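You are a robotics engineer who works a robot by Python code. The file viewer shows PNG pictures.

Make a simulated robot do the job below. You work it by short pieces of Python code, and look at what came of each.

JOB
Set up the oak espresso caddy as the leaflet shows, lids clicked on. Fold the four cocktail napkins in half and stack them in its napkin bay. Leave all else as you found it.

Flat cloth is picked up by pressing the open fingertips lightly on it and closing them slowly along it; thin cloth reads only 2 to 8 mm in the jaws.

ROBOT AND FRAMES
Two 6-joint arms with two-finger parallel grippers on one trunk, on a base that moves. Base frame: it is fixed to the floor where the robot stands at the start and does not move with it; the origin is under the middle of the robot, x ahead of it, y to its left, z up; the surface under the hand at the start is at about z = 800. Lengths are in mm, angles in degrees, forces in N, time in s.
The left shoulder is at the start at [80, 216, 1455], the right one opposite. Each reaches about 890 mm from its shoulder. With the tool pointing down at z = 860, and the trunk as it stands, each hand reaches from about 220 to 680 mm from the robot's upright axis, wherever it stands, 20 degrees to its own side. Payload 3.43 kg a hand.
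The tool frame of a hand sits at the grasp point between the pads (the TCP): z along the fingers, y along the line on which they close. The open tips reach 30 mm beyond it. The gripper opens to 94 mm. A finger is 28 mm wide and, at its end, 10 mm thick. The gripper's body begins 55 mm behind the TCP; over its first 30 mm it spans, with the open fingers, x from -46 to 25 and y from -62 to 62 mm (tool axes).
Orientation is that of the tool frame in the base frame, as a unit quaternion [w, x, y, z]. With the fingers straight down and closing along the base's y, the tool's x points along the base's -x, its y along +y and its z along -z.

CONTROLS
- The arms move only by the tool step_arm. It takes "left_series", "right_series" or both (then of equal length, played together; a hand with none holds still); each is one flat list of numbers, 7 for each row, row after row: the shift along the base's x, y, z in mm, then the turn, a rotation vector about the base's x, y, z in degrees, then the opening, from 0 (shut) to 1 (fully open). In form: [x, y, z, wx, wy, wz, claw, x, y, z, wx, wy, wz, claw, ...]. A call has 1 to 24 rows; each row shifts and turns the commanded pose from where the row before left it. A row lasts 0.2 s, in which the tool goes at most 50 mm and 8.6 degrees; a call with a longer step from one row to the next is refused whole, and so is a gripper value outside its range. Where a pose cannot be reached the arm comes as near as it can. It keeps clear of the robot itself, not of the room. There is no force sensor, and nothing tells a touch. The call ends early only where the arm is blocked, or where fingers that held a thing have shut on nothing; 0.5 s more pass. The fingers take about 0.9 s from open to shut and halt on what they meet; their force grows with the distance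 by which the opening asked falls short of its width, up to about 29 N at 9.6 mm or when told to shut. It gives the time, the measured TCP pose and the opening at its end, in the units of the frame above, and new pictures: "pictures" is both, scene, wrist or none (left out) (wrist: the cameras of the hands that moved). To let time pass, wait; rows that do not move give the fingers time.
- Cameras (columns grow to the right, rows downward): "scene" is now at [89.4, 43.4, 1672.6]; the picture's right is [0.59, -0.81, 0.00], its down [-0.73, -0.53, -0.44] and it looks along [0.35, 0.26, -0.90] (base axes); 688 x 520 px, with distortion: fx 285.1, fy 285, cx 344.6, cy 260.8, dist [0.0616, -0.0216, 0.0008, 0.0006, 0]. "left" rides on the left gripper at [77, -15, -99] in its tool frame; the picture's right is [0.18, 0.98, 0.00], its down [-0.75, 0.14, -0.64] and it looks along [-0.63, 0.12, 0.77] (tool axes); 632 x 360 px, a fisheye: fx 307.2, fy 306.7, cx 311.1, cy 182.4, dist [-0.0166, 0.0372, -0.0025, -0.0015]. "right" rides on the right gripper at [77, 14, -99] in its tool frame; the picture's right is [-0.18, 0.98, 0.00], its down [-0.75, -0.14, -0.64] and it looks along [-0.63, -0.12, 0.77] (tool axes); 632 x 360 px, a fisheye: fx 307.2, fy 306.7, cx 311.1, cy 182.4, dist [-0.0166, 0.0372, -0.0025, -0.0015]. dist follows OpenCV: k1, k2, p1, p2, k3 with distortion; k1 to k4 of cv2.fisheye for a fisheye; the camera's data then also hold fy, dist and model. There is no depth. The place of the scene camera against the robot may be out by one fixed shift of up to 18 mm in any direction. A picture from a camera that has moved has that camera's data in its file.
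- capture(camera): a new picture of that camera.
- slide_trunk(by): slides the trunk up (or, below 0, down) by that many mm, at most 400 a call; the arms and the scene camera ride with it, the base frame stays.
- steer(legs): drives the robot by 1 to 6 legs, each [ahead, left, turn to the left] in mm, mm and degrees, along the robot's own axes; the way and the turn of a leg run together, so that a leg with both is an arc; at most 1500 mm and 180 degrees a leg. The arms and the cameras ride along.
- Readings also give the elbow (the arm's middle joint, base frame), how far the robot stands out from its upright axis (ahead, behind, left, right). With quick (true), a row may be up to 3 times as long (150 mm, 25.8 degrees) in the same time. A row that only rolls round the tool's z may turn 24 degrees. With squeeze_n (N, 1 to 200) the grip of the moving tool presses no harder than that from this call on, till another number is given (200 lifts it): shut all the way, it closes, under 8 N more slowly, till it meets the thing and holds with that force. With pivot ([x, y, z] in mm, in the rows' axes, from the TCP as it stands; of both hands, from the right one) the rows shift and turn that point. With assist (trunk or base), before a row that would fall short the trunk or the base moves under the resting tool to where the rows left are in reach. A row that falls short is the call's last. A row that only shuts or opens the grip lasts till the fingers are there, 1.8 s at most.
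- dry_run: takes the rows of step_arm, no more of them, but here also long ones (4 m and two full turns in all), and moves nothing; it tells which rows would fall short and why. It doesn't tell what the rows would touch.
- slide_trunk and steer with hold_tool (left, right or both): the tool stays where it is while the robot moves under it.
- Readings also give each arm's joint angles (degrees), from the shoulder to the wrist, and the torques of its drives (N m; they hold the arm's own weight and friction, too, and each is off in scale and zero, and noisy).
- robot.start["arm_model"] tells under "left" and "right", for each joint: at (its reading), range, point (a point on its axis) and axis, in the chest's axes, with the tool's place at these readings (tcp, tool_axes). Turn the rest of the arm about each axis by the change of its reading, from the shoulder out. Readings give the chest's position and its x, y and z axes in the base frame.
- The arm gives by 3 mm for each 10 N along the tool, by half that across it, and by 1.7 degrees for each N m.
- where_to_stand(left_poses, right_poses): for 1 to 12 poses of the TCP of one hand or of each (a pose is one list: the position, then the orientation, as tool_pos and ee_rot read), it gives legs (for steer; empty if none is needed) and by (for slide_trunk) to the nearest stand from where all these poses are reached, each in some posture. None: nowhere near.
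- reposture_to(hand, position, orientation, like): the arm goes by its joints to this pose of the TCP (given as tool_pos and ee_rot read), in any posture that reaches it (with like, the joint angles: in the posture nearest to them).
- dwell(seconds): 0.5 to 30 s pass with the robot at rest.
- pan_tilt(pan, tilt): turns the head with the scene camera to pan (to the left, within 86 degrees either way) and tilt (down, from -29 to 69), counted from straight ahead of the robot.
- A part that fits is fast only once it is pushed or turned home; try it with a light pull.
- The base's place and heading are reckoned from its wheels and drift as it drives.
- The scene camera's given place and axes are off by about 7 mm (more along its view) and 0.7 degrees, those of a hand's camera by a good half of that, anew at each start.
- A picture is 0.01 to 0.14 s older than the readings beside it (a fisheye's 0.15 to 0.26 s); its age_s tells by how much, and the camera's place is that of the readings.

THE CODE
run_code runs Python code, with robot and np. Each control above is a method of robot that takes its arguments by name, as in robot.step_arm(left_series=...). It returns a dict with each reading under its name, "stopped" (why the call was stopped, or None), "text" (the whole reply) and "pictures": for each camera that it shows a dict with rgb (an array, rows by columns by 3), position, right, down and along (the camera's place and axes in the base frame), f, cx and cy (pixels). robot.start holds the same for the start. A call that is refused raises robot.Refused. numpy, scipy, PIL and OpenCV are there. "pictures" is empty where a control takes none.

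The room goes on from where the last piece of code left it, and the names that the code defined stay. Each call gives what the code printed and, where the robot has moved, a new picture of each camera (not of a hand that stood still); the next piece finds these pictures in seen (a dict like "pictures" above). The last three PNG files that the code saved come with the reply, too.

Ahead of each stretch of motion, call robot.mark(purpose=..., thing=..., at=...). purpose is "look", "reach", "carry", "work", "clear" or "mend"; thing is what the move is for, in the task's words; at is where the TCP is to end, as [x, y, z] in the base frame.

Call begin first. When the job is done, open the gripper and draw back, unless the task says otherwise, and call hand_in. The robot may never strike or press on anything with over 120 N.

Request:
begin()

```text
The code runs in /workdir/runs/start0.
t: 0.0
left_tool_pos: [458.4, 473.2, 1012.4]
left_ee_rot: [0.0, -0.001, 1.0, 0.0]
left_finger_gap: 94.1
left_joint angles: [34.2, 18.8, 0.0, 94.9, -0.1, -113.7, -34.2]
left_joint torques: [-0.24, 13.07, 0.78, 6.51, 0.13, -0.05, 0.02]
left_elbow: [205.0, 301.0, 1124.0]
right_tool_pos: [458.7, 40.6, 944.1]
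right_ee_rot: [0.0, 0.0, 1.0, 0.0]
right_finger_gap: 94.1
right_joint angles: [-34.1, 16.6, 0.0, 85.6, 0.0, -102.2, 34.1]
right_joint torques: [0.18, 14.03, -0.2, 6.27, 0.06, -0.01, 0.11]
right_elbow: [195.0, -138.0, 1118.0]
trunk travel left (down, up): [-787.0, 53.0]
robot x, y, heading: [-1.6, -1.0, -0.1]
stands out: [510.0, 330.0, 540.0, 310.0]
chest position: [0.3, 0.2, 1455.1]
chest axes: [[1.0, 0.0, -0.0002], [0.0, 1.0, -0.0001], [0.0002, 0.0001, 1.0]]
head pan, tilt: [36.2, 64.1]
at 0 s; pictures: scene, right, left
```

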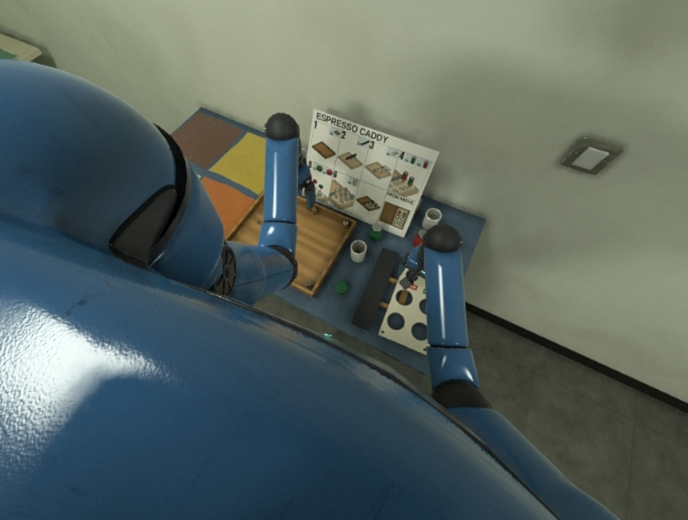

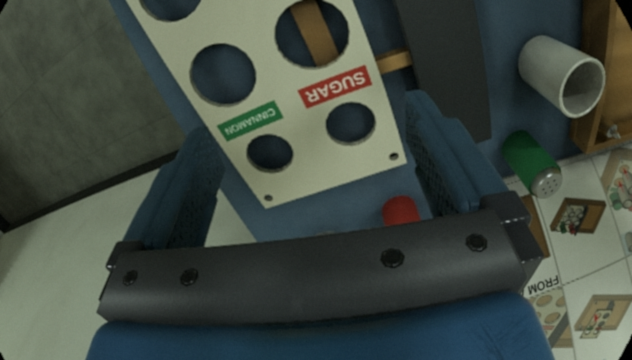

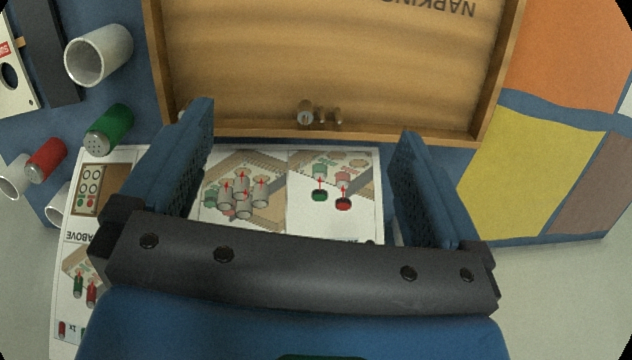

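```python
from PIL import Image
import cv2, os
print(robot.start.keys())
P=robot.start['pictures']
for k,v in P.items():
    print(k,{a:b for a,b in v.items() if a!='rgb'})
def up(rgb,box,s,name):
    im=Image.fromarray(rgb).crop(box); im=im.resize((int(im.width*s),int(im.height*s)),Image.LANCZOS); im.save(name)
up(P['scene']['rgb'],(290,90,470,260),6,'a.png')
up(P['scene']['rgb'],(150,80,510,400),3.5,'b.png')
print(robot.start['arm_model'])
print(robot.start['text'])
```

```text
dict_keys(['stopped', 'text', 't', 'left_tool_pos', 'left_ee_rot', 'left_finger_gap', 'left_joint angles', 'left_joint torques', 'left_elbow', 'right_tool_pos', 'right_ee_rot', 'right_finger_gap', 'right_joint angles', 'right_joint torques', 'right_elbow', 'trunk travel left (down, up)', 'robot x, y, heading', 'stands out', 'chest position', 'chest axes', 'head pan, tilt', 'pictures', 'arm_model'])
scene {'position': array([  89.4,   43.4, 1672.6]), 'right': array([ 0.5907, -0.8069,  0.    ]), 'down': array([-0.7259, -0.5314, -0.4367]), 'along': array([ 0.3523,  0.258 , -0.8996]), 'f': 285.1, 'cx': 344.6, 'cy': 260.8, 'fy': 285.0, 'dist': array([ 0.0616, -0.0216,  0.0008,  0.0006,  0.    ]), 'model': 'radial', 'age_s': 0.11}
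right {'position': array([ 381. ,   54.9, 1043.7]), 'right': array([1.853e-01, 9.827e-01, 4.000e-04]), 'down': array([ 0.7531, -0.1423,  0.6423]), 'along': array([ 0.6312, -0.1187, -0.7664]), 'f': 307.2, 'cx': 311.1, 'cy': 182.4, 'fy': 306.7, 'dist': array([-0.0166,  0.0372, -0.0025, -0.0015]), 'model': 'fisheye', 'age_s': 0.176}
left {'position': array([ 380.8,  459.2, 1111. ]), 'right': array([-1.841e-01,  9.829e-01,  8.000e-04]), 'down': array([0.7534, 0.1406, 0.6424]), 'along': array([ 0.6313,  0.1189, -0.7665]), 'f': 307.2, 'cx': 311.1, 'cy': 182.4, 'fy': 306.7, 'dist': array([-0.0166,  0.0372, -0.0025, -0.0015]), 'model': 'fisheye', 'age_s': 0.189}
{'left': {'at': [34.22, 18.79, 0.0, 94.89, -0.06, -113.67, -34.18], 'range': [[-107.0, 107.0], [-66.0, 124.0], [0.0, 0.0], [2.0, 147.0], [-164.0, 164.0], [-115.0, 115.0], [-172.0, 172.0]], 'point': [[79.7, 215.5, 102.1], [79.7, 215.5, 0.2], [108.7, 235.2, -102.7], [205.3, 300.9, -330.9], [294.5, 361.6, -324.0], [458.0, 472.8, -237.2], [458.0, 472.8, -307.2]], 'axis': [[-0.0002, -0.0001, 1.0], [0.5624, -0.8269, 0.0], [0.0, 0.0, 0.0], [0.5624, -0.8269, 0.0], [-0.7572, -0.515, -0.4018], [0.5627, -0.8267, -0.0009], [0.0001, -0.001, 1.0]], 'slides': [False, False, False, False, False, False, False], 'tcp': [458.0, 473.0, -442.2], 'tool_axes': [[-1.0, -0.0011, 0.0001], [-0.0011, 1.0, 0.001], [-0.0001, 0.001, -1.0]]}, 'right': {'at': [-34.08, 16.57, 0.0, 85.62, 0.01, -102.2, 34.09], 'range': [[-107.0, 107.0], [-66.0, 124.0], [0.0, 0.0], [2.0, 147.0], [-164.0, 164.0], [-115.0, 115.0], [-172.0, 172.0]], 'point': [[79.7, -215.8, 102.1], [79.7, -215.8, 0.2], [105.4, -198.4, -104.0], [194.8, -137.9, -336.6], [283.5, -77.9, -351.3], [458.3, 40.4, -305.6], [458.3, 40.4, -375.6]], 'axis': [[0.0002, 0.0001, -1.0], [0.5603, -0.8283, 0.0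], [0.0, 0.0, 0.0], [0.5603, -0.8283, 0.0], [0.8095, 0.5477, 0.2114], [0.5604, -0.8282, -0.0001], [0.0001, 0.0002, -1.0]], 'slides': [False, False, False, False, False, False, False], 'tcp': [458.3, 40.4, -510.6], 'tool_axes': [[-1.0, 0.0001, -0.0001], [0.0001, 1.0, 0.0002], [0.0001, 0.0002, -1.0]]}}
t: 0.0
left_tool_pos: [458.4, 473.2, 1012.4]
left_ee_rot: [0.0, -0.001, 1.0, 0.0]
left_finger_gap: 94.1
left_joint angles: [34.2, 18.8, 0.0, 94.9, -0.1, -113.7, -34.2]
left_joint torques: [-0.24, 13.07, 0.78, 6.51, 0.13, -0.05, 0.02]
left_elbow: [205.0, 301.0, 1124.0]
right_tool_pos: [458.7, 40.6, 944.1]
right_ee_rot: [0.0, 0.0, 1.0, 0.0]
right_finger_gap: 94.1
right_joint angles: [-34.1, 16.6, 0.0, 85.6, 0.0, -102.2, 34.1]
right_joint torques: [0.18, 14.03, -0.2, 6.27, 0.06, -0.01, 0.11]
right_elbow: [195.0, -138.0, 1118.0]
trunk travel left (down, up): [-787.0, 53.0]
robot x, y, heading: [-1.6, -1.0, -0.1]
stands out: [510.0, 330.0, 540.0, 310.0]
chest position: [0.3, 0.2, 1455.1]
chest axes: [[1.0, 0.0, -0.0002], [0.0, 1.0, -0.0001], [0.0002, 0.0001, 1.0]]
head pan, tilt: [36.2, 64.1]
at 0 s; pictures: a.png, b.png
```

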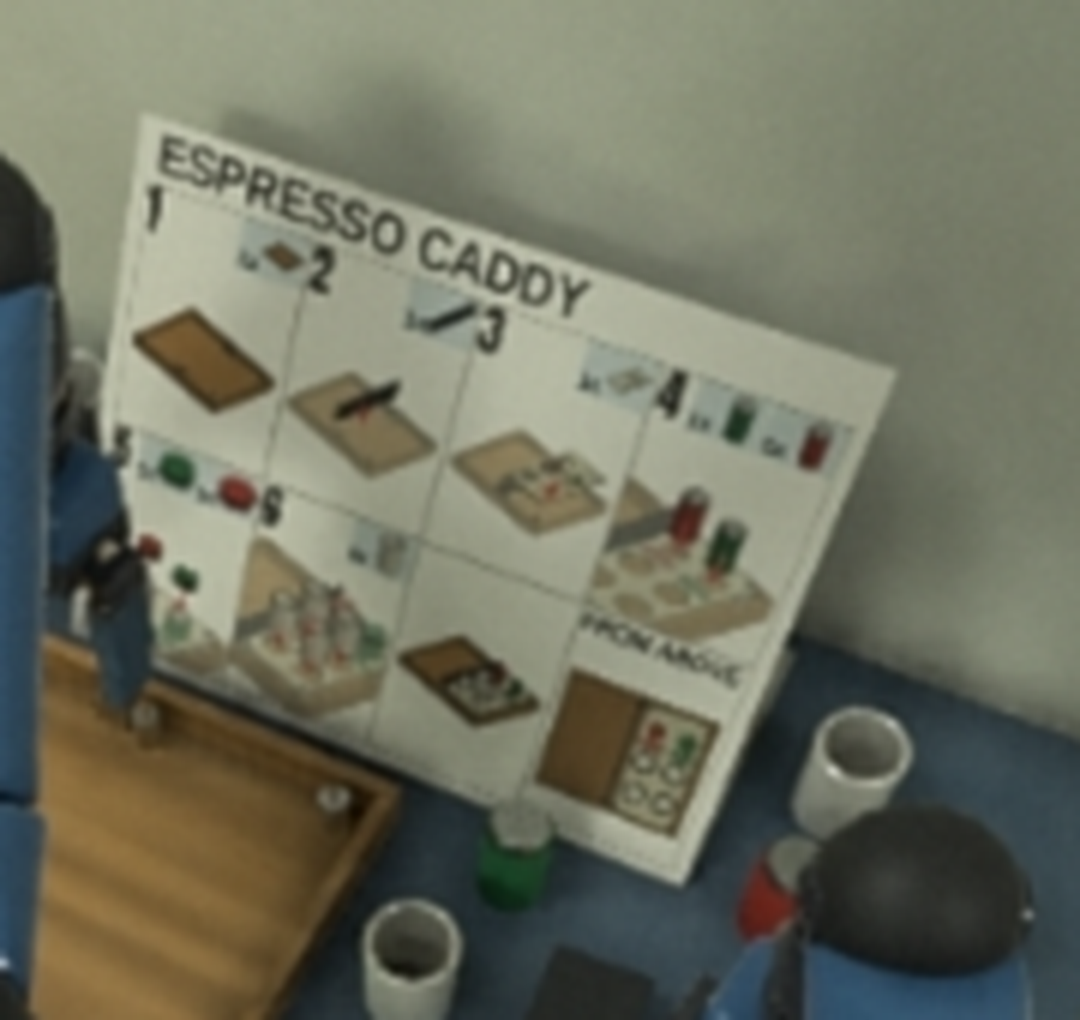

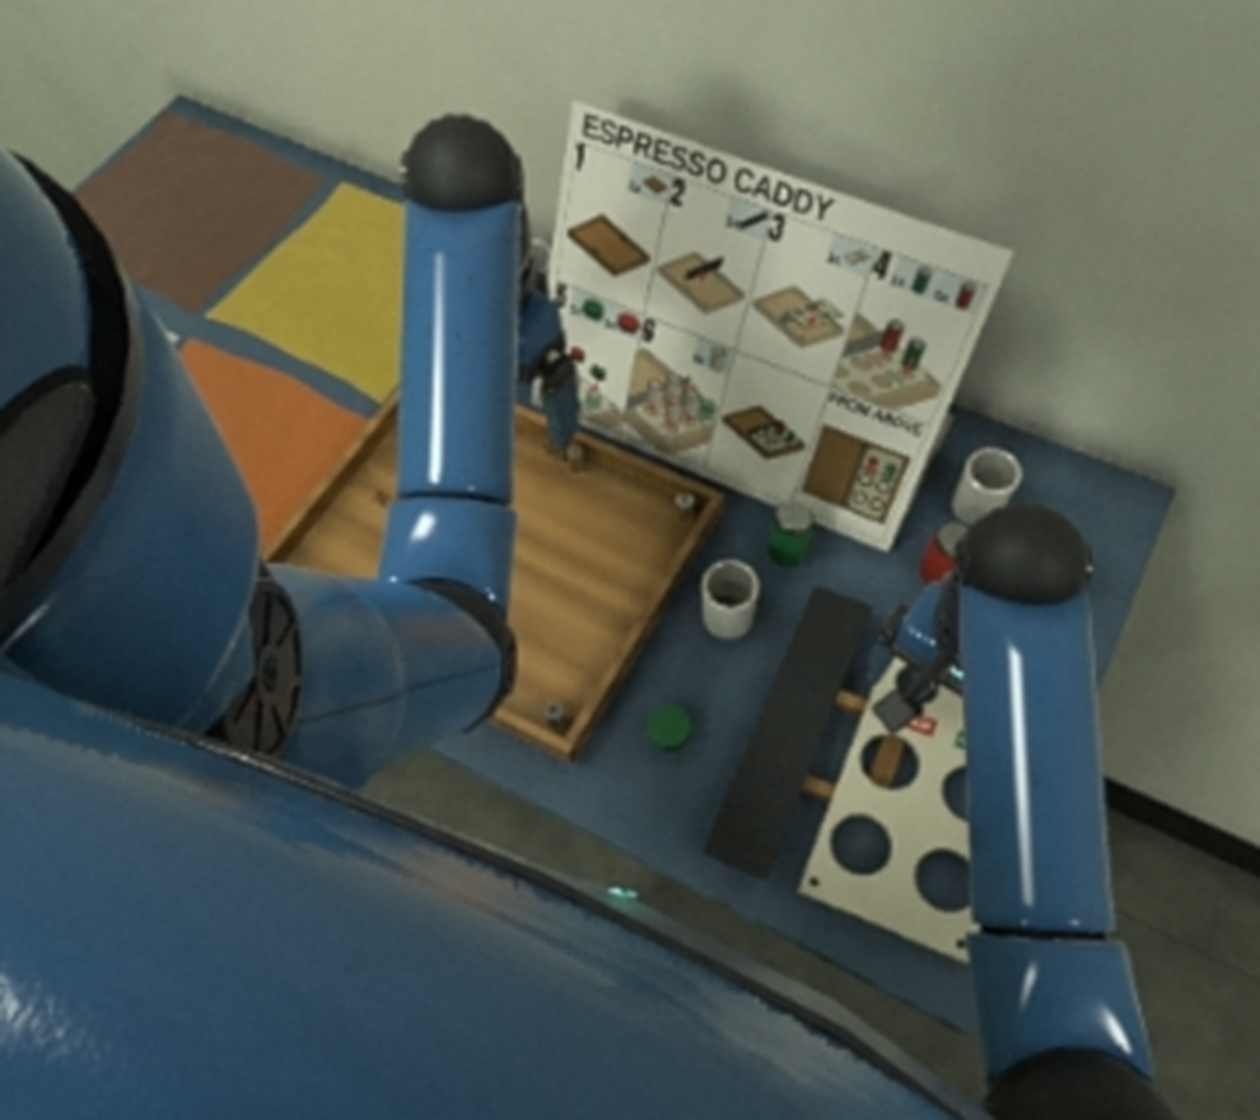

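```python
from scipy.spatial.transform import Rotation as Rot
def ray(c,u,v):
    K=np.array([[c['f'],0,c['cx']],[0,c['fy'],c['cy']],[0,0,1.]])
    p=np.array([[[u,v]]],float)
    if c['model']=='fisheye':
        q=cv2.fisheye.undistortPoints(p,K,np.array(c['dist'],float))[0,0]
    else:
        q=cv2.undistortPointsIter(p,K,np.array(c['dist'],float),None,None,(3,100,1e-9))[0,0]
    d=q[0]*c['right']+q[1]*c['down']+c['along']
    return d/np.linalg.norm(d)
def hit(c,u,v,z):
    d=ray(c,u,v); return c['position']+d*(z-c['position'][2])/d[2]
def proj(c,X):
    X=np.atleast_2d(np.array(X,float))-c['position']
    x=X@c['right'];y=X@c['down'];z=X@c['along']
    k=c['dist']
    if c['model']=='fisheye':
        r=np.hypot(x,y);th=np.arctan2(r,z)
        td=th*(1+k[0]*th**2+k[1]*th**4+k[2]*th**6+k[3]*th**8)
        s=td/np.maximum(r,1e-9)
        a,b=x*s,y*s
    else:
        a0,b0=x/z,y/z;r2=a0*a0+b0*b0
        g=1+k[0]*r2+k[1]*r2*r2+k[4]*r2**3
        a=a0*g+2*k[2]*a0*b0+k[3]*(r2+2*a0*a0); b=b0*g+k[2]*(r2+2*b0*b0)+2*k[3]*a0*b0
    return np.stack([c['f']*a+c['cx'],c['fy']*b+c['cy']],1)
def tri(obs):
    A=np.zeros((3,3));b=np.zeros(3)
    for c,u,v in obs:
        d=ray(c,u,v);M=np.eye(3)-np.outer(d,d);A+=M;b+=M@c['position']
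    X=np.linalg.solve(A,b)
    return X,[np.round(proj(c,X)[0]-[u,v],1) for c,u,v in obs]
def ortho(c,z,xr,yr,s=2,name=None,grid=50):
    # up = +x, left=+y
    xs=np.arange(xr[1],xr[0],-1/s);ys=np.arange(yr[1],yr[0],-1/s)
    XX,YY=np.meshgrid(xs,ys,indexing='ij')
    uv=proj(c,np.stack([XX.ravel(),YY.ravel(),np.full(XX.size,z)],1)).astype(np.float32)
    im=cv2.remap(np.ascontiguousarray(c['rgb']),uv[:,0].reshape(XX.shape),uv[:,1].reshape(XX.shape),cv2.INTER_CUBIC)
    if grid:
        for x in range(int(np.ceil(xr[0]/grid))*grid,int(xr[1]),grid):
            r=int(round((xr[1]-x)*s)); 
            ov=im.copy();cv2.line(ov,(0,r),(im.shape[1],r),(255,255,0),1);im=cv2.addWeighted(ov,.35,im,.65,0);cv2.putText(im,str(x),(2,r-2),0,.45,(255,255,0),1)
        for y in range(int(np.ceil(yr[0]/grid))*grid,int(yr[1]),grid):
            r=int(round((yr[1]-y)*s)); ov=im.copy();cv2.line(ov,(r,0),(r,im.shape[0]),(255,255,0),1);im=cv2.addWeighted(ov,.35,im,.65,0);cv2.putText(im,str(y),(r+2,12),0,.45,(255,255,0),1)
    if name: Image.fromarray(im).save(name)
    return im
def crop(c,box,s,name,step=20):
    im=Image.fromarray(c['rgb']).crop(box); im=np.array(im.resize((int(im.width*s),int(im.height*s)),Image.BICUBIC))
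    if step:
      for u in range((box[0]//step+1)*step,box[2],step):
        x=int((u-box[0]+.5)*s);cv2.line(im,(x,0),(x,8),(255,255,0),1);cv2.putText(im,str(u),(x-12,20),0,.4,(255,255,0),1)
      for v in range((box[1]//step+1)*step,box[3],step):
        y=int((v-box[1]+.5)*s);cv2.line(im,(0,y),(8,y),(255,255,0),1);cv2.putText(im,str(v),(10,y+4),0,.4,(255,255,0),1)
    Image.fromarray(im).save(name)
S0,L0,R0=P['scene'],P['left'],P['right']
crop(L0,(0,0,632,360),2.5,'a.png');crop(R0,(0,0,632,360),2.5,'b.png')
ortho(S0,800,(150,850),(-200,1100),1.2,'c.png')
```

```text
at 0 s; pictures: a.png, b.png, c.png
```

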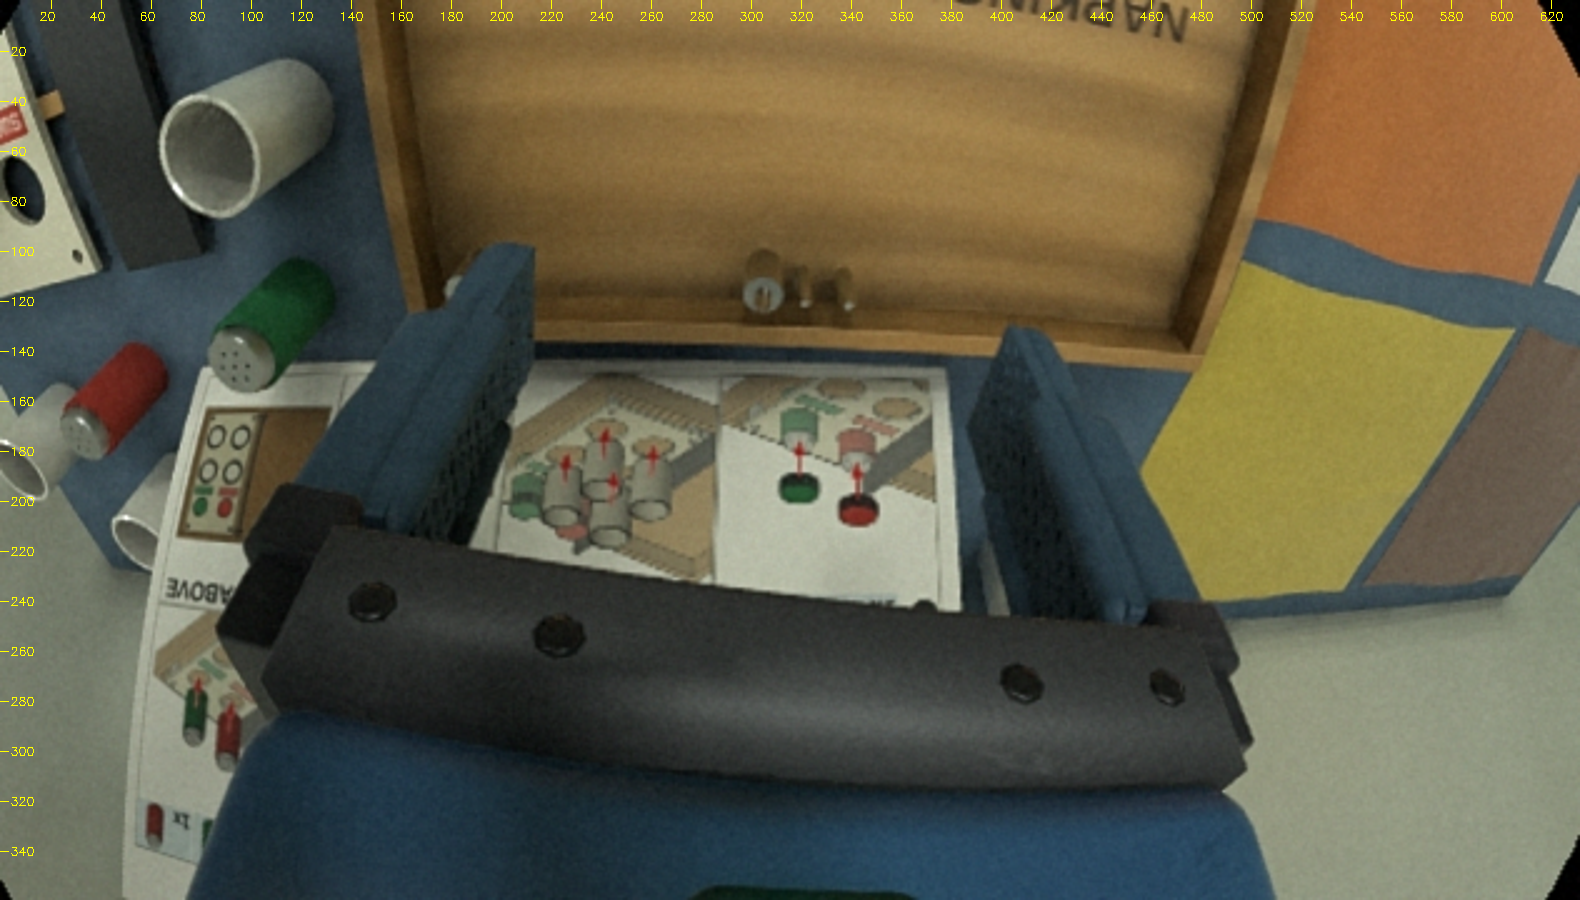

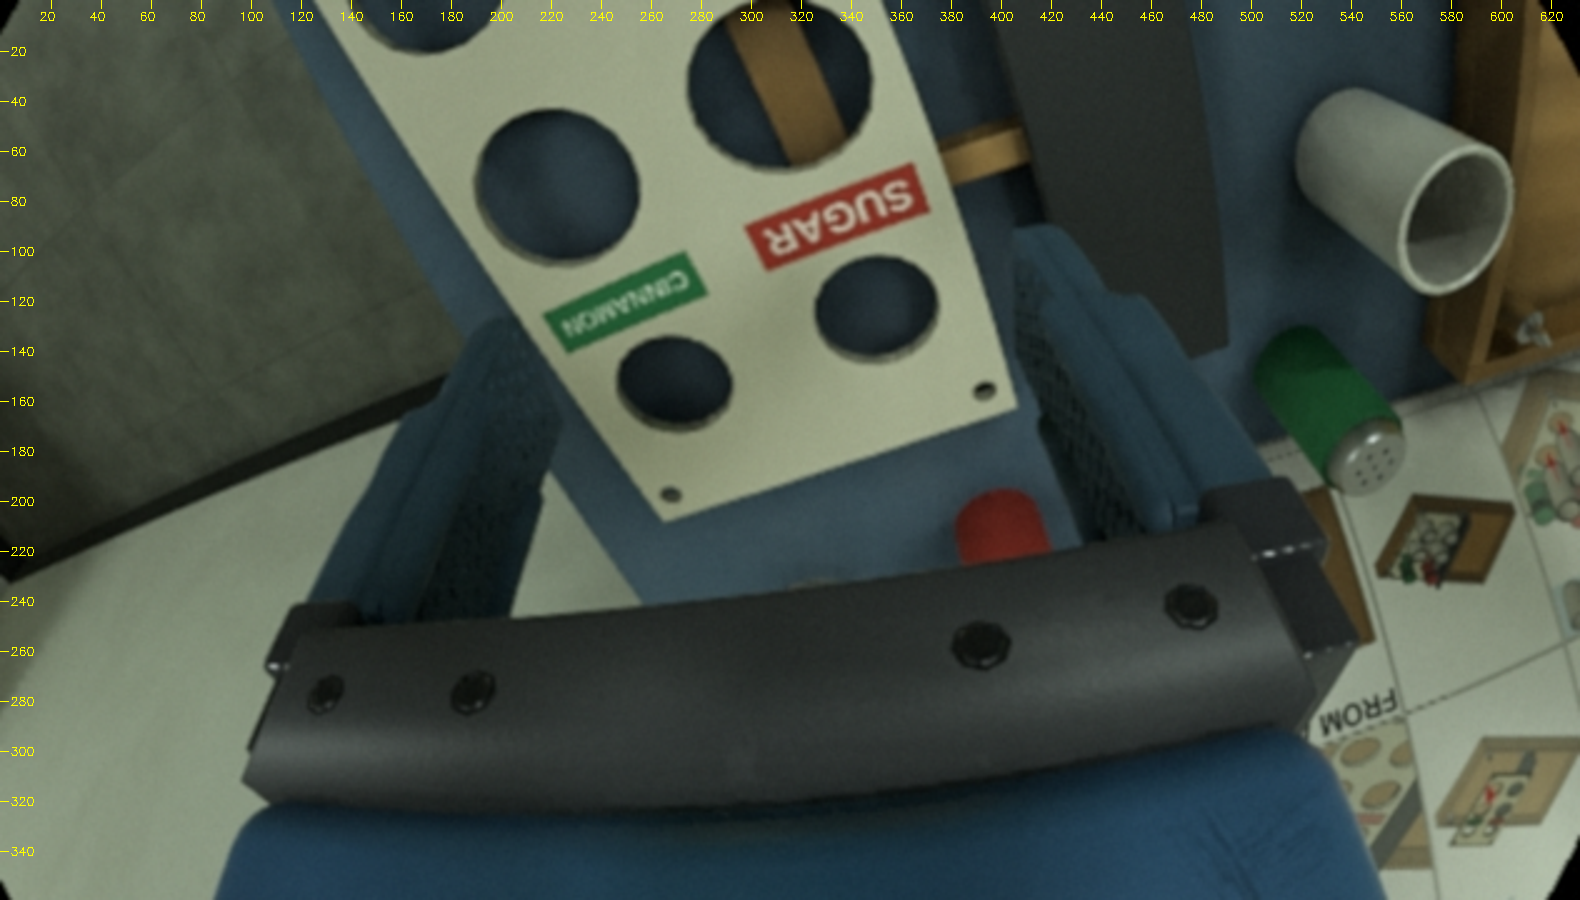

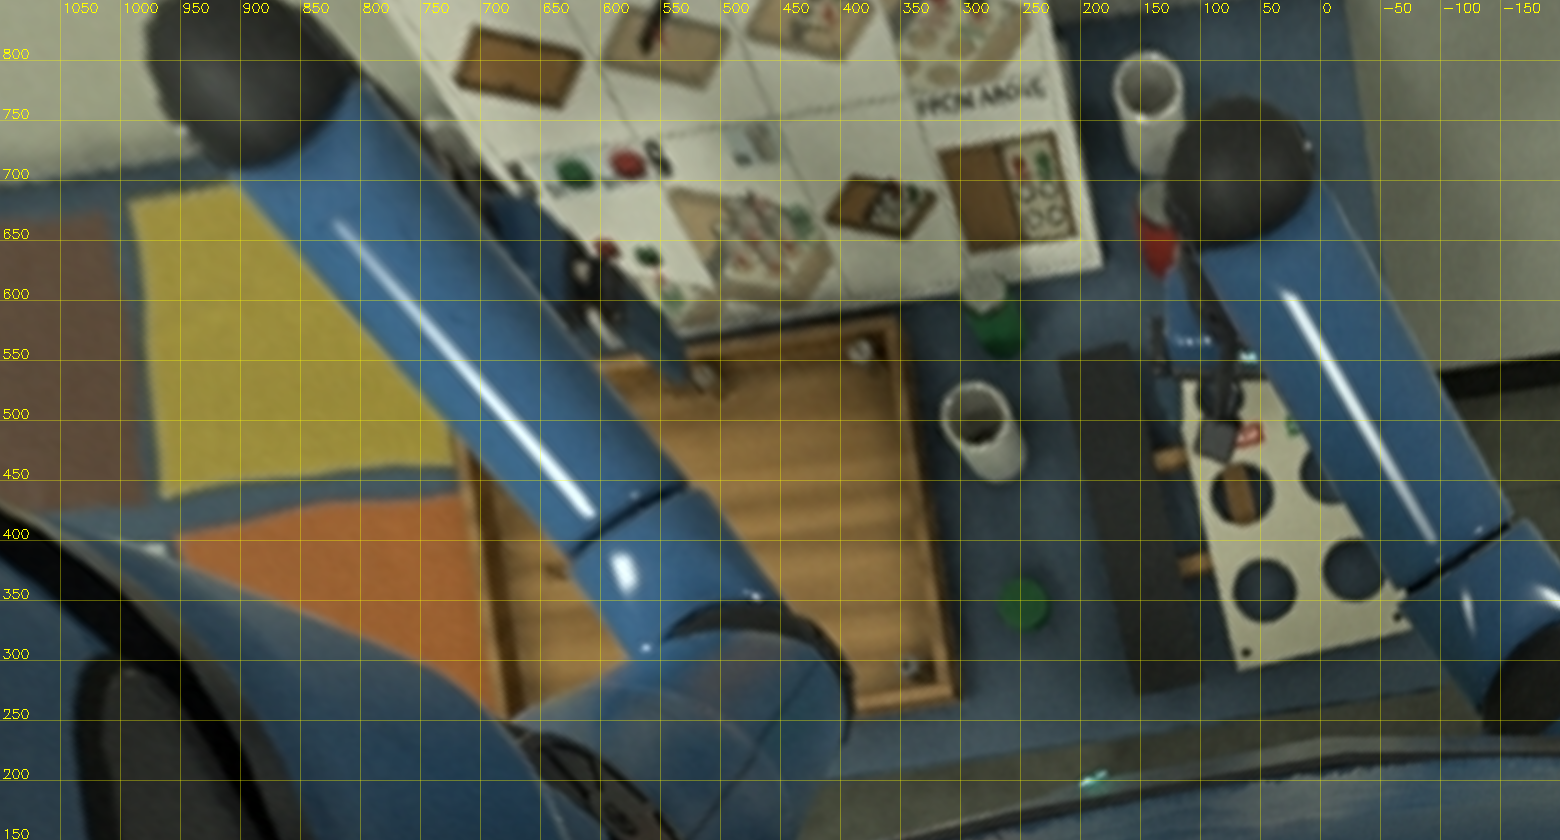

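```python
robot.mark(purpose="look",thing="caddy parts on the table",at=[458,473,1012])
r=robot.pan_tilt(pan=-5,tilt=55); S1=r['pictures']['scene']; print(S1['position'])
r=robot.pan_tilt(pan=55,tilt=55); S2=r['pictures']['scene']; print(S2['position'])
crop(S1,(100,60,520,440),3,'a.png');crop(S2,(200,100,620,440),3,'b.png')
```

```text
[ 117.1   -7.3 1685.3]
[  80.4   71.5 1685.4]
at 3 s; pictures: scene, a.png, b.png
```

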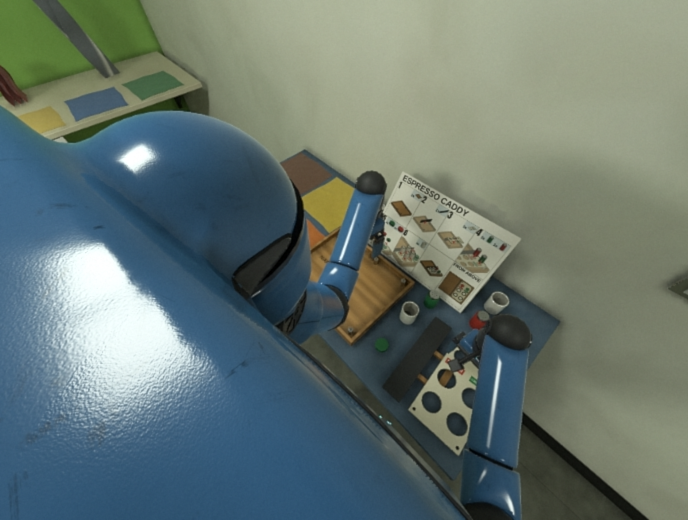

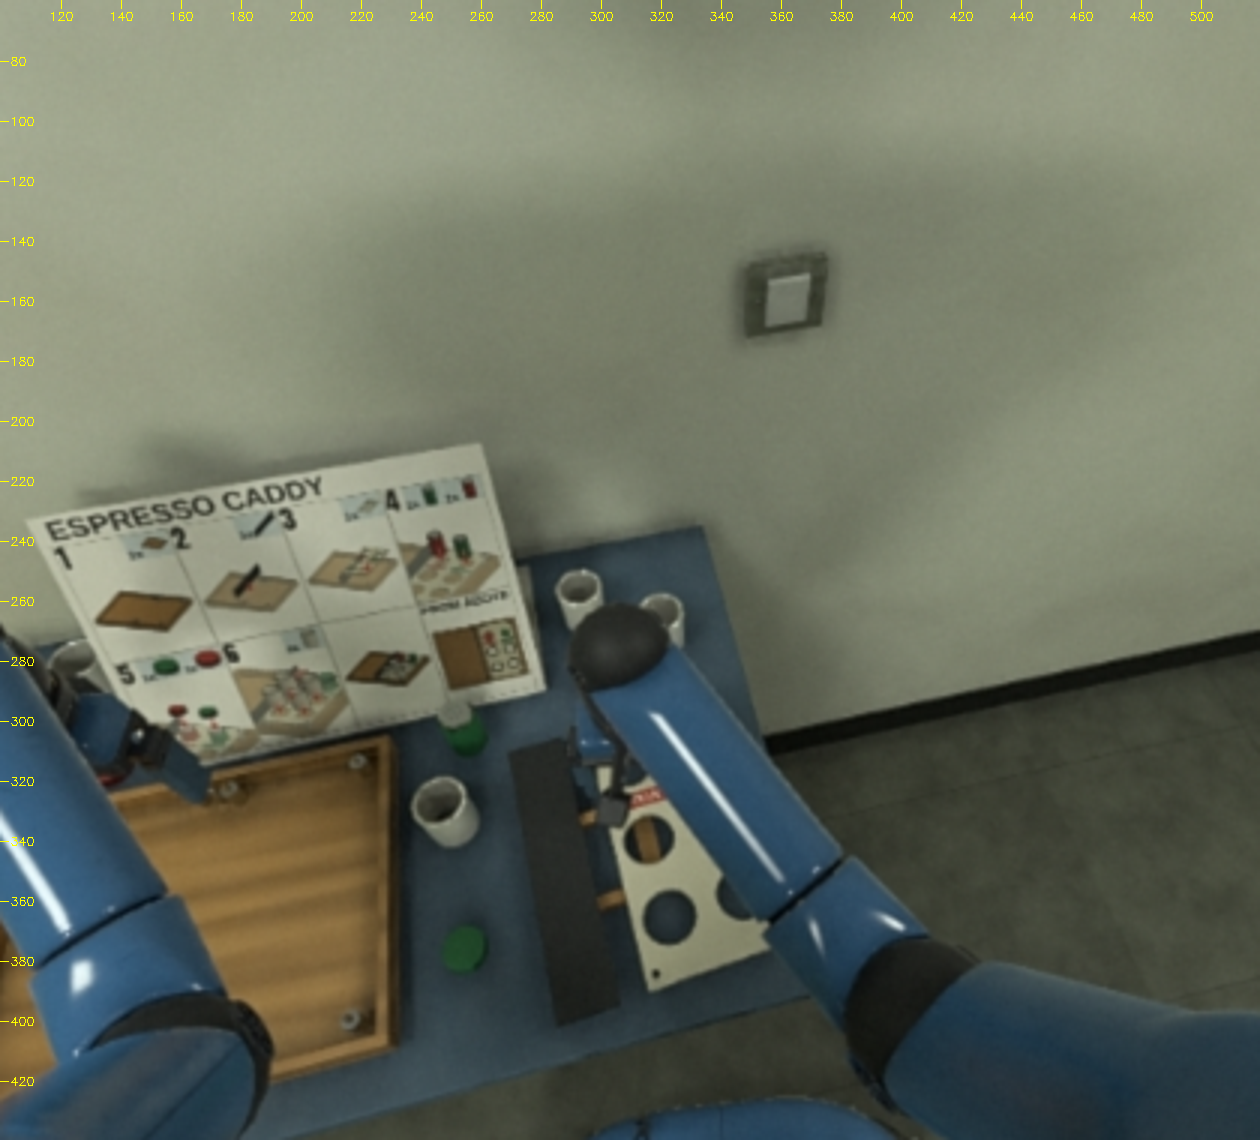

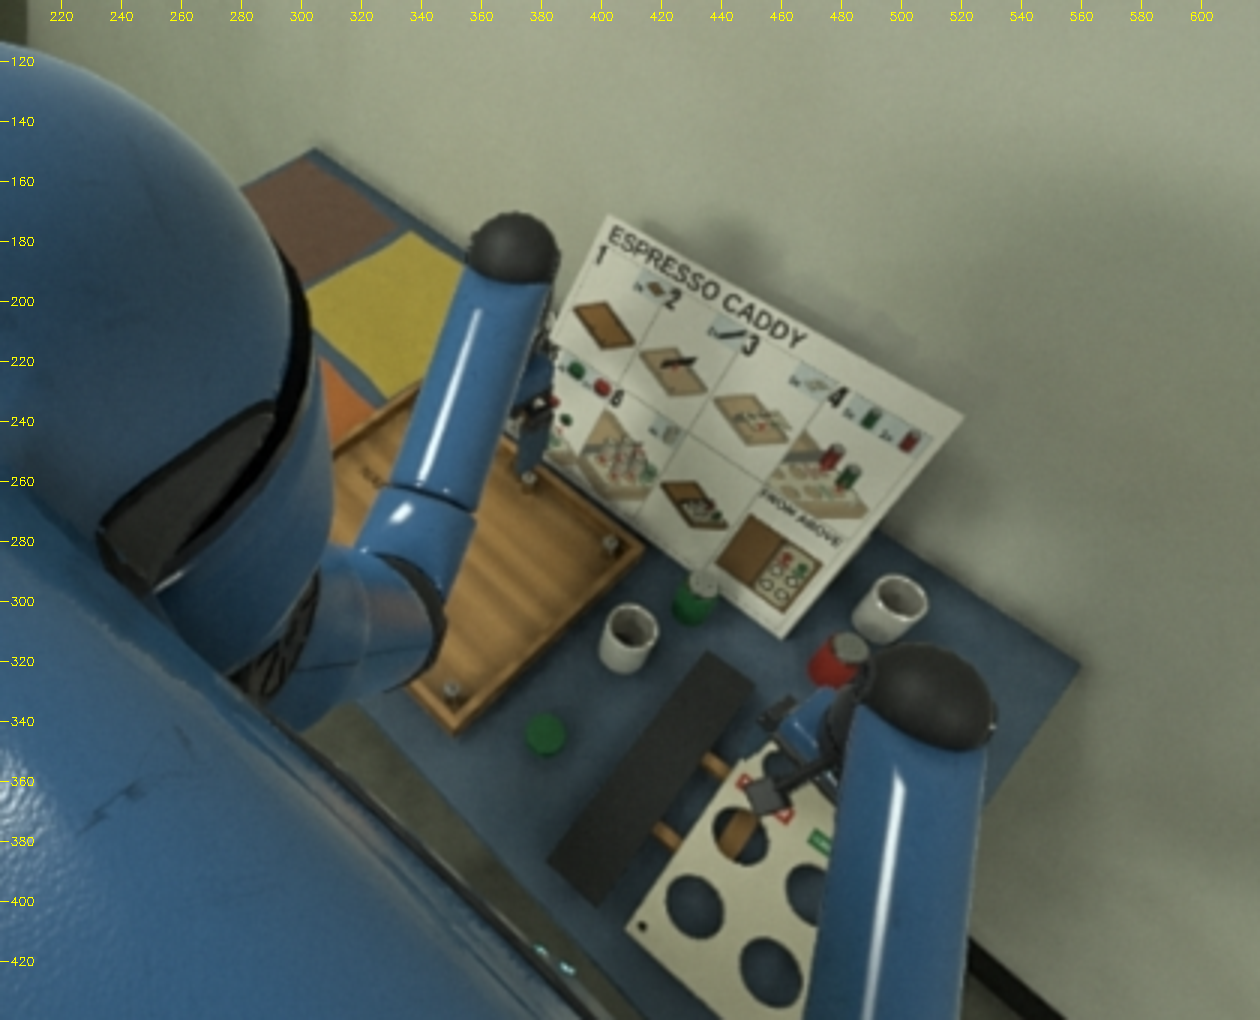

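```python
crop(S0,(330,220,450,360),8,'a.png',10);crop(S1,(240,280,370,420),8,'b.png',10);crop(L0,(0,0,180,160),7,'c.png',10)
```

```text
at 3 s; pictures: a.png, b.png, c.png
```

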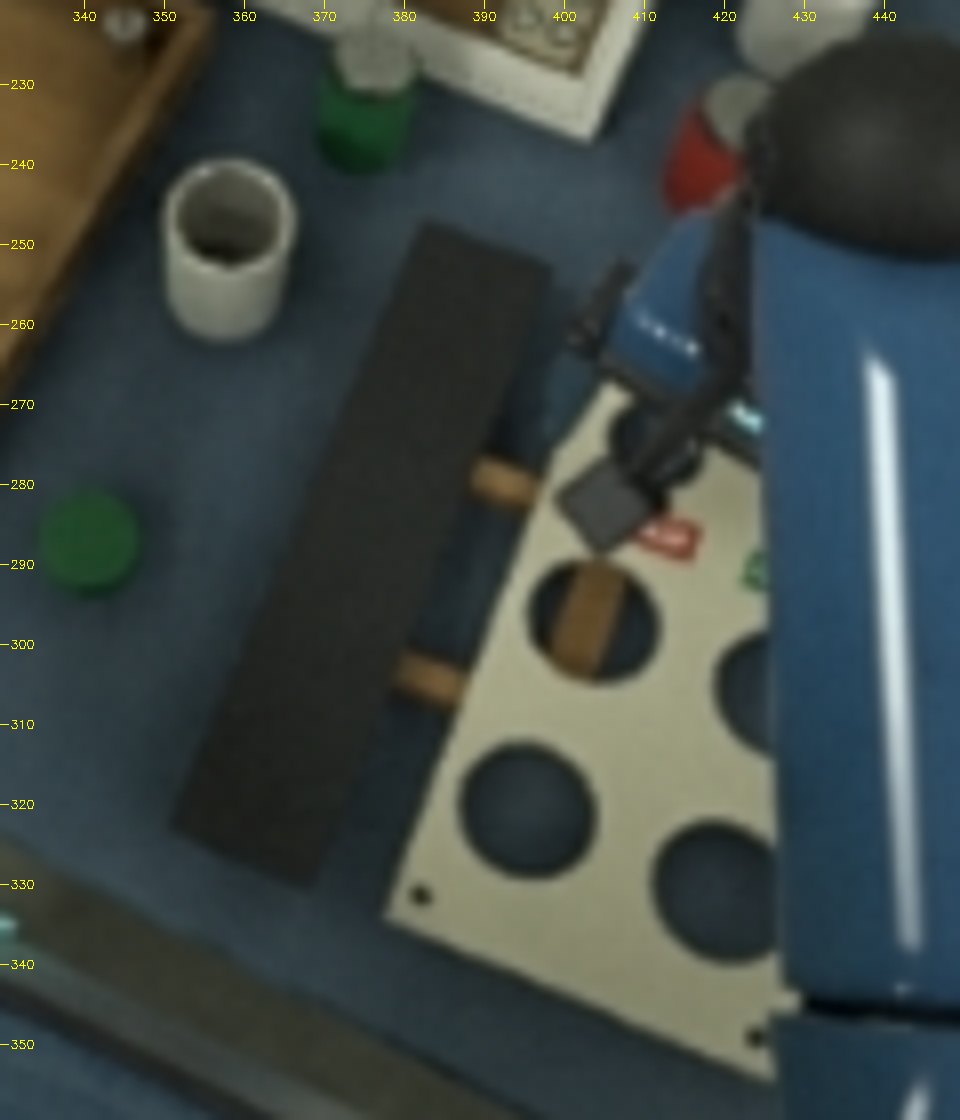

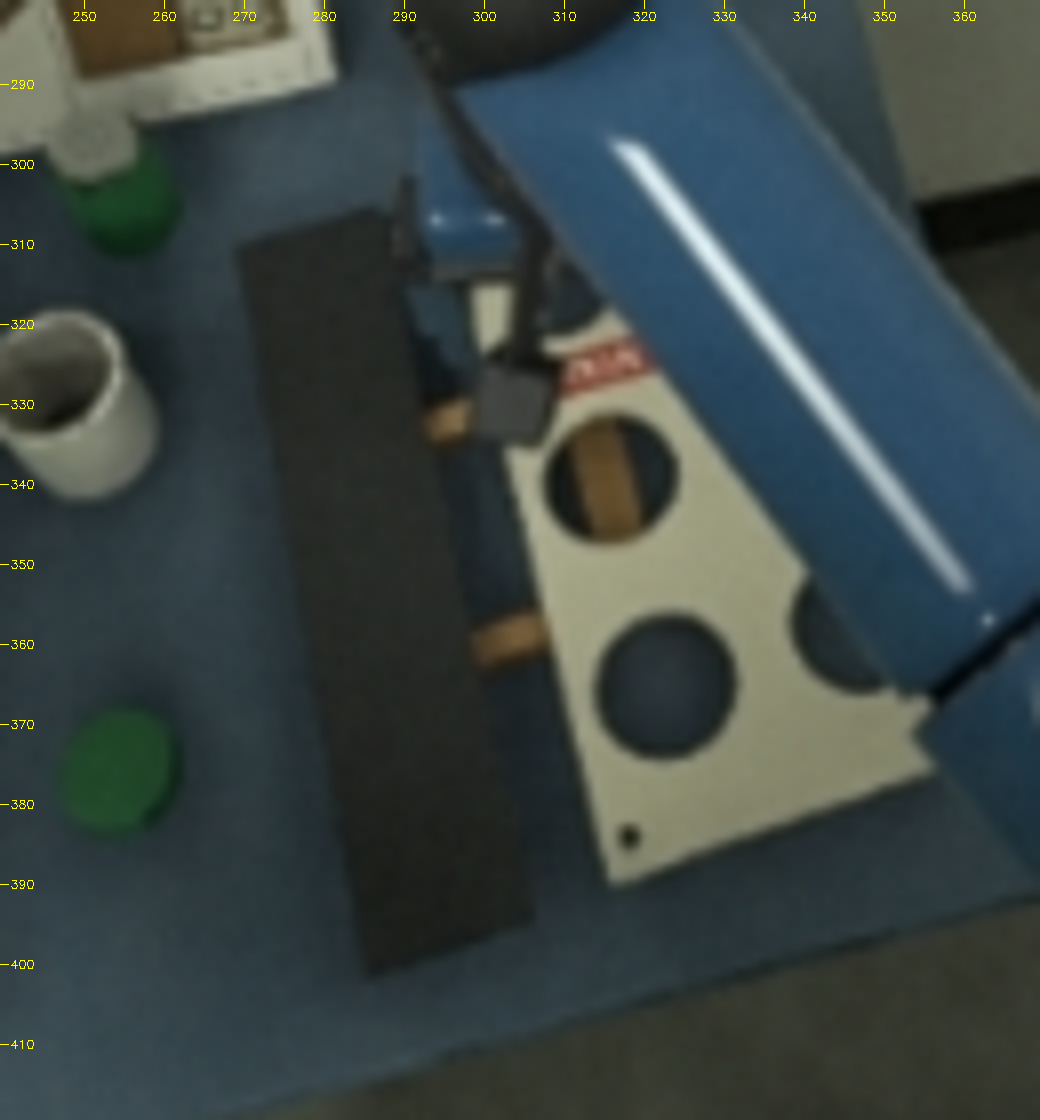

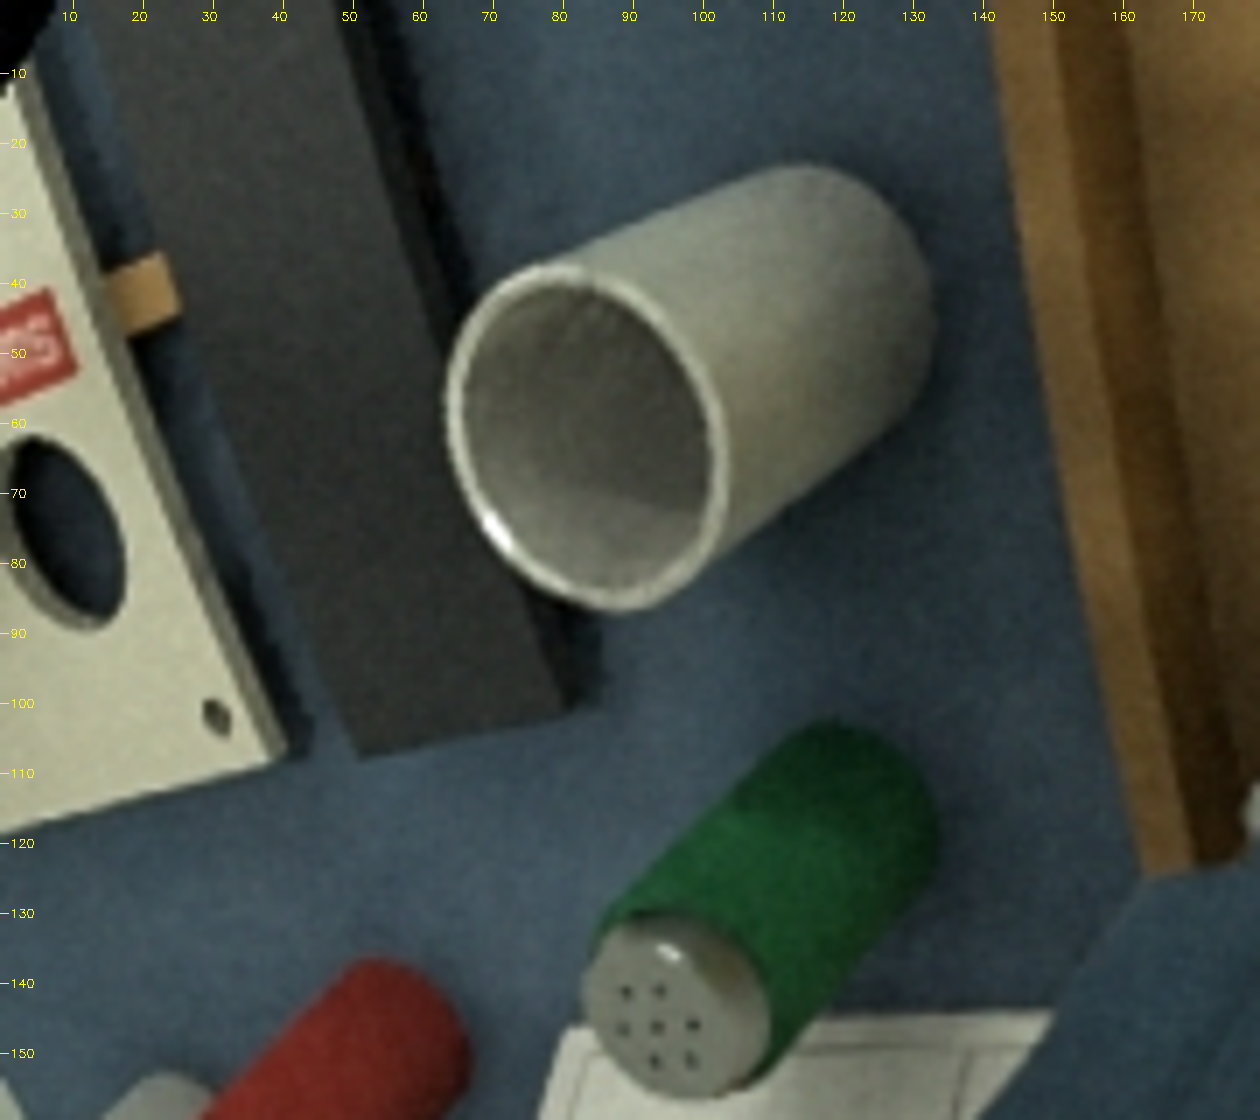

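```python
np.set_printoptions(precision=1,suppress=True)
print('div far-left',tri([(L0,79.5,101),(R0,490.5,138)]),tri([(L0,79.5,101),(R0,490.5,138),(S0,382.5,247),(S1,269,310)]))
print('div far-right',tri([(L0,50.5,107.5),(S0,398.5,253)]))
print('plate corner hole FL',tri([(L0,30.5,102),(R0,393,155.5)]))
print('plate corner FL',tri([(L0,38,108.5),(R0,406,162)]))
print('green top',tri([(L0,93.5,146),(R0,549,184)]), tri([(L0,93.5,146),(R0,549,184),(S0,376.5,225.5),(S1,251,297)]))
print('cupA top',tri([(L0,83.5,61.5),(R0,582,86)]),tri([(L0,83.5,61.5),(R0,582,86),(S0,358,246),(S1,247,326)]))
print('sugar corner',tri([(L0,6.5,41),(R0,365,64.5)]),tri([(L0,10.5,52.5),(R0,371,84)]))
print('batten',tri([(L0,22.5,36),(R0,405,48)]),tri([(L0,25.5,44.5),(R0,411,64)]))
print('post FR',tri([(R0,612,131),(S0,345,222.5)]))
print('tray corner',tri([(R0,586,152),(S0,356,222)]))
crop(R0,(330,0,632,220),5,'a.png',10)
```

```text
div far-left (array([544.1, 199.6, 818.8]), [array([ 0.1, -0.5]), array([0. , 0.6])]) (array([542.5, 205.5, 821.5]), [array([ 2.3, -0.4]), array([ 6.6, -0. ]), array([2.5, 1. ]), array([-0.2,  0.4])])
div far-right (array([548.6, 157.5, 831.8]), [array([ 0.1, -0.8]), array([ 0.1, -0.3])])
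plate corner hole FL (array([552.6, 100.3, 814.8]), [array([ 0.2, -0.6]), array([0.1, 0.9])])
plate corner FL (array([562.1, 112.9, 815.1]), [array([ 0.2, -0.6]), array([0.1, 0.8])])
green top (array([571.4, 249. , 868.1]), [array([ 0.4, -1.3]), array([0.1, 1.5])]) (array([570.6, 254.8, 870.1]), [array([ 3.3, -0.3]), array([5.9, 1.4]), array([2.4, 1.8]), array([-0.7,  0.1])])
cupA top (array([472.8, 255.7, 864.6]), [array([ 0.3, -2. ]), array([0. , 2.4])]) (array([473.3, 260.4, 866.2]), [array([ 3.1, -0.9]), array([5. , 3.7]), array([2.7, 1.8]), array([-1.8,  0.8])])
sugar corner (array([462.3,  82.3, 815.4]), [array([ 0.1, -1.6]), array([0.3, 2.5])]) (array([479. ,  85.3, 815.4]), [array([ 0.1, -1.1]), array([0.2, 1.7])])
batten (array([455.4, 115.6, 813.8]), [array([ 0.2, -3.5]), array([0.6, 5.4])]) (array([467.6, 119.4, 815. ]), [array([ 0.2, -2.5]), array([0.4, 3.8])])
post FR (array([546.2, 374. , 825.3]), [array([ 0.3, -2.2]), array([ 0.5, -0.5])])
tray corner (array([574.5, 345.1, 820.6]), [array([ 0.7, -2.9]), array([ 0.7, -0.7])])
at 3 s; pictures: a.png
```

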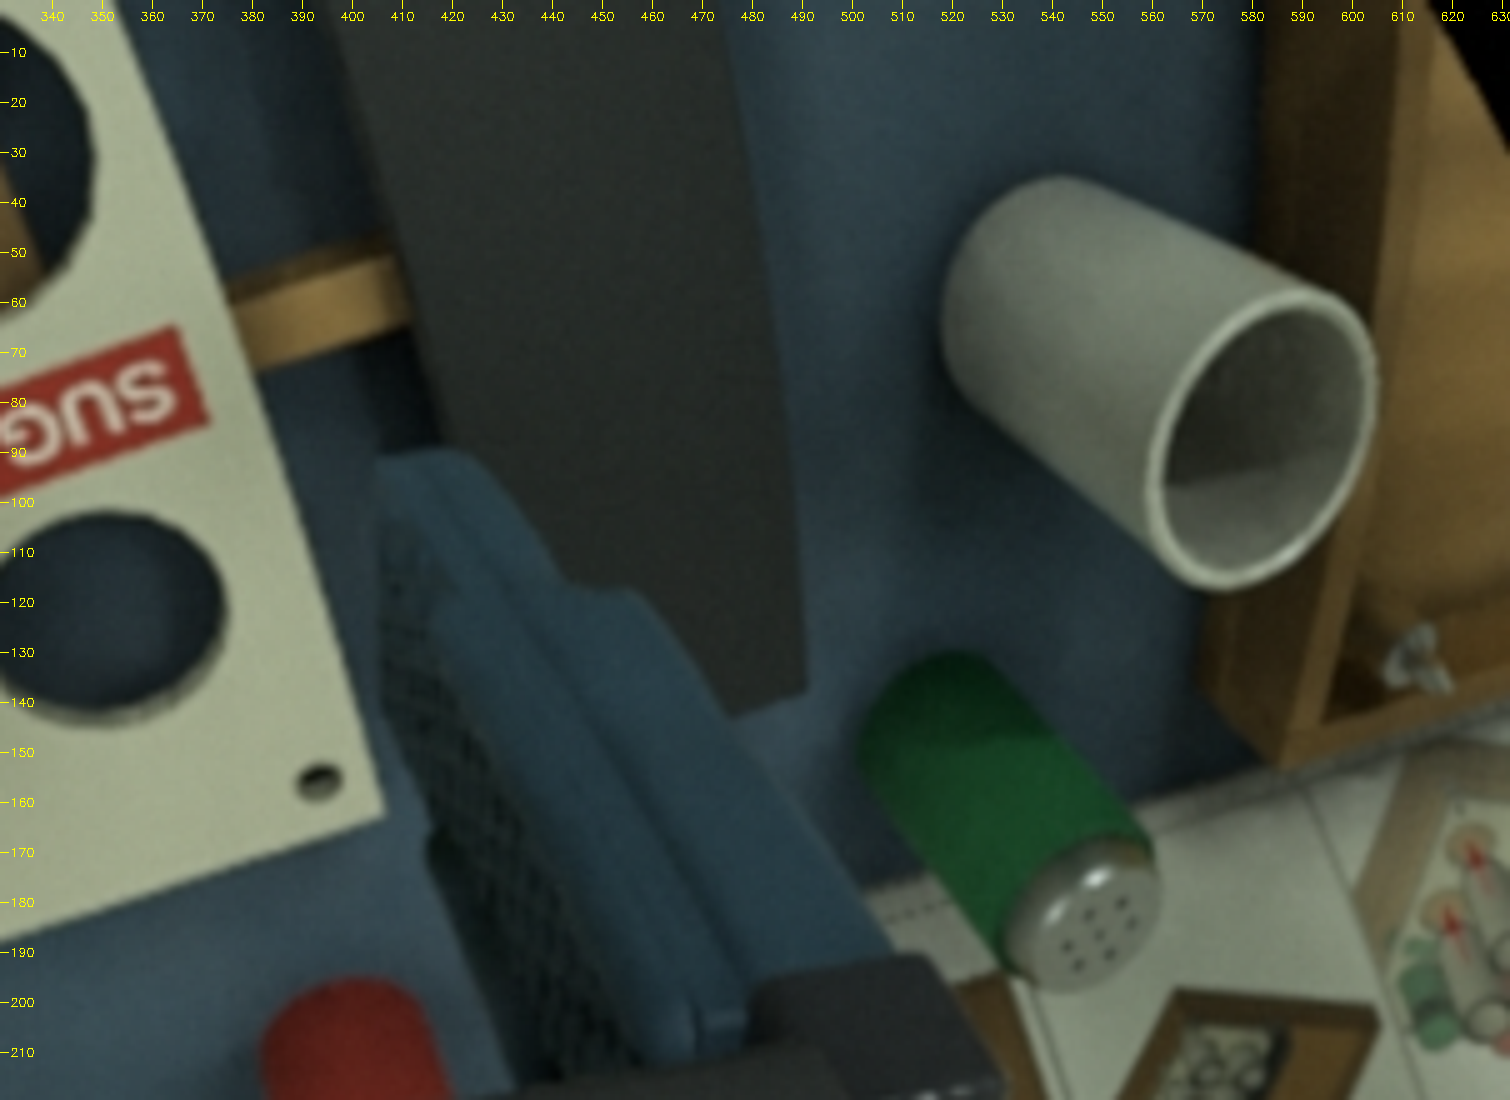

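```python
from scipy.optimize import least_squares
AM=robot.start['arm_model']
def q2R(q): return Rot.from_quat([q[1],q[2],q[3],q[0]]).as_matrix()
def R2q(R):
    x,y,z,w=Rot.from_matrix(R).as_quat(); return [w,x,y,z]
def rv(v): return Rot.from_rotvec(np.radians(np.array(v,float))).as_matrix()
RD=np.diag([-1.,1,-1])
def Rz(a): return rv([0,0,a])
def Rdown(yaw,roll=0,pitch=0): return Rz(yaw)@rv([roll,0,0])@rv([0,pitch,0])@RD
def fk(h,q,allp=False):
    m=AM[h];R=np.eye(3);t=np.zeros(3);pts=[]
    for i in range(7):
        a=np.array(m['axis'][i]);p=np.array(m['point'][i])
        pts.append(R@p+t)
        if i==2: continue
        Ri=rv(a/np.linalg.norm(a)*(q[i]-m['at'][i]))
        t=t+R@(p-Ri@p);R=R@Ri
    out=(R@np.array(m['tcp'])+t, R@np.array(m['tool_axes']).T)
    return out+(pts,) if allp else out
ST=dict(robot.start)
def chest(): return np.array(ST['chest position']),np.array(ST['chest axes']).T
def ik(h,p,R,q0=None,ch=None):
    cp,cR=ch if ch is not None else chest()
    p=cR.T@(np.array(p)-cp);R=cR.T@R
    q0=np.array(ST[h+'_joint angles'] if q0 is None else q0,float)
    idx=[0,1,3,4,5,6];rg=np.array(AM[h]['range'])[idx]
    def f(x):
        q=np.zeros(7);q[idx]=x;a,b=fk(h,q)
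        return np.r_[a-p,np.degrees(Rot.from_matrix(b@R.T).as_rotvec())*3]
    s=least_squares(f,np.clip(q0[idx],rg[:,0]+.01,rg[:,1]-.01),bounds=(rg[:,0],rg[:,1]))
    q=np.zeros(7);q[idx]=s.x
    return q,round(float(np.linalg.norm(s.fun)),1)
print(fk('left',ST['left_joint angles']))
ortho(R0,816,(380,640),(-80,330),3,'a.png',20)
ortho(L0,822,(380,640),(40,760),2,'b.png',20)
ortho(S0,818,(220,620),(-100,420),2.5,'c.png',20)
```

```text
(array([ 458. ,  473. , -442.1]), array([[-1., -0., -0.],
       [-0.,  1.,  0.],
       [ 0.,  0., -1.]]))
at 3 s; pictures: a.png, b.png, c.png
```

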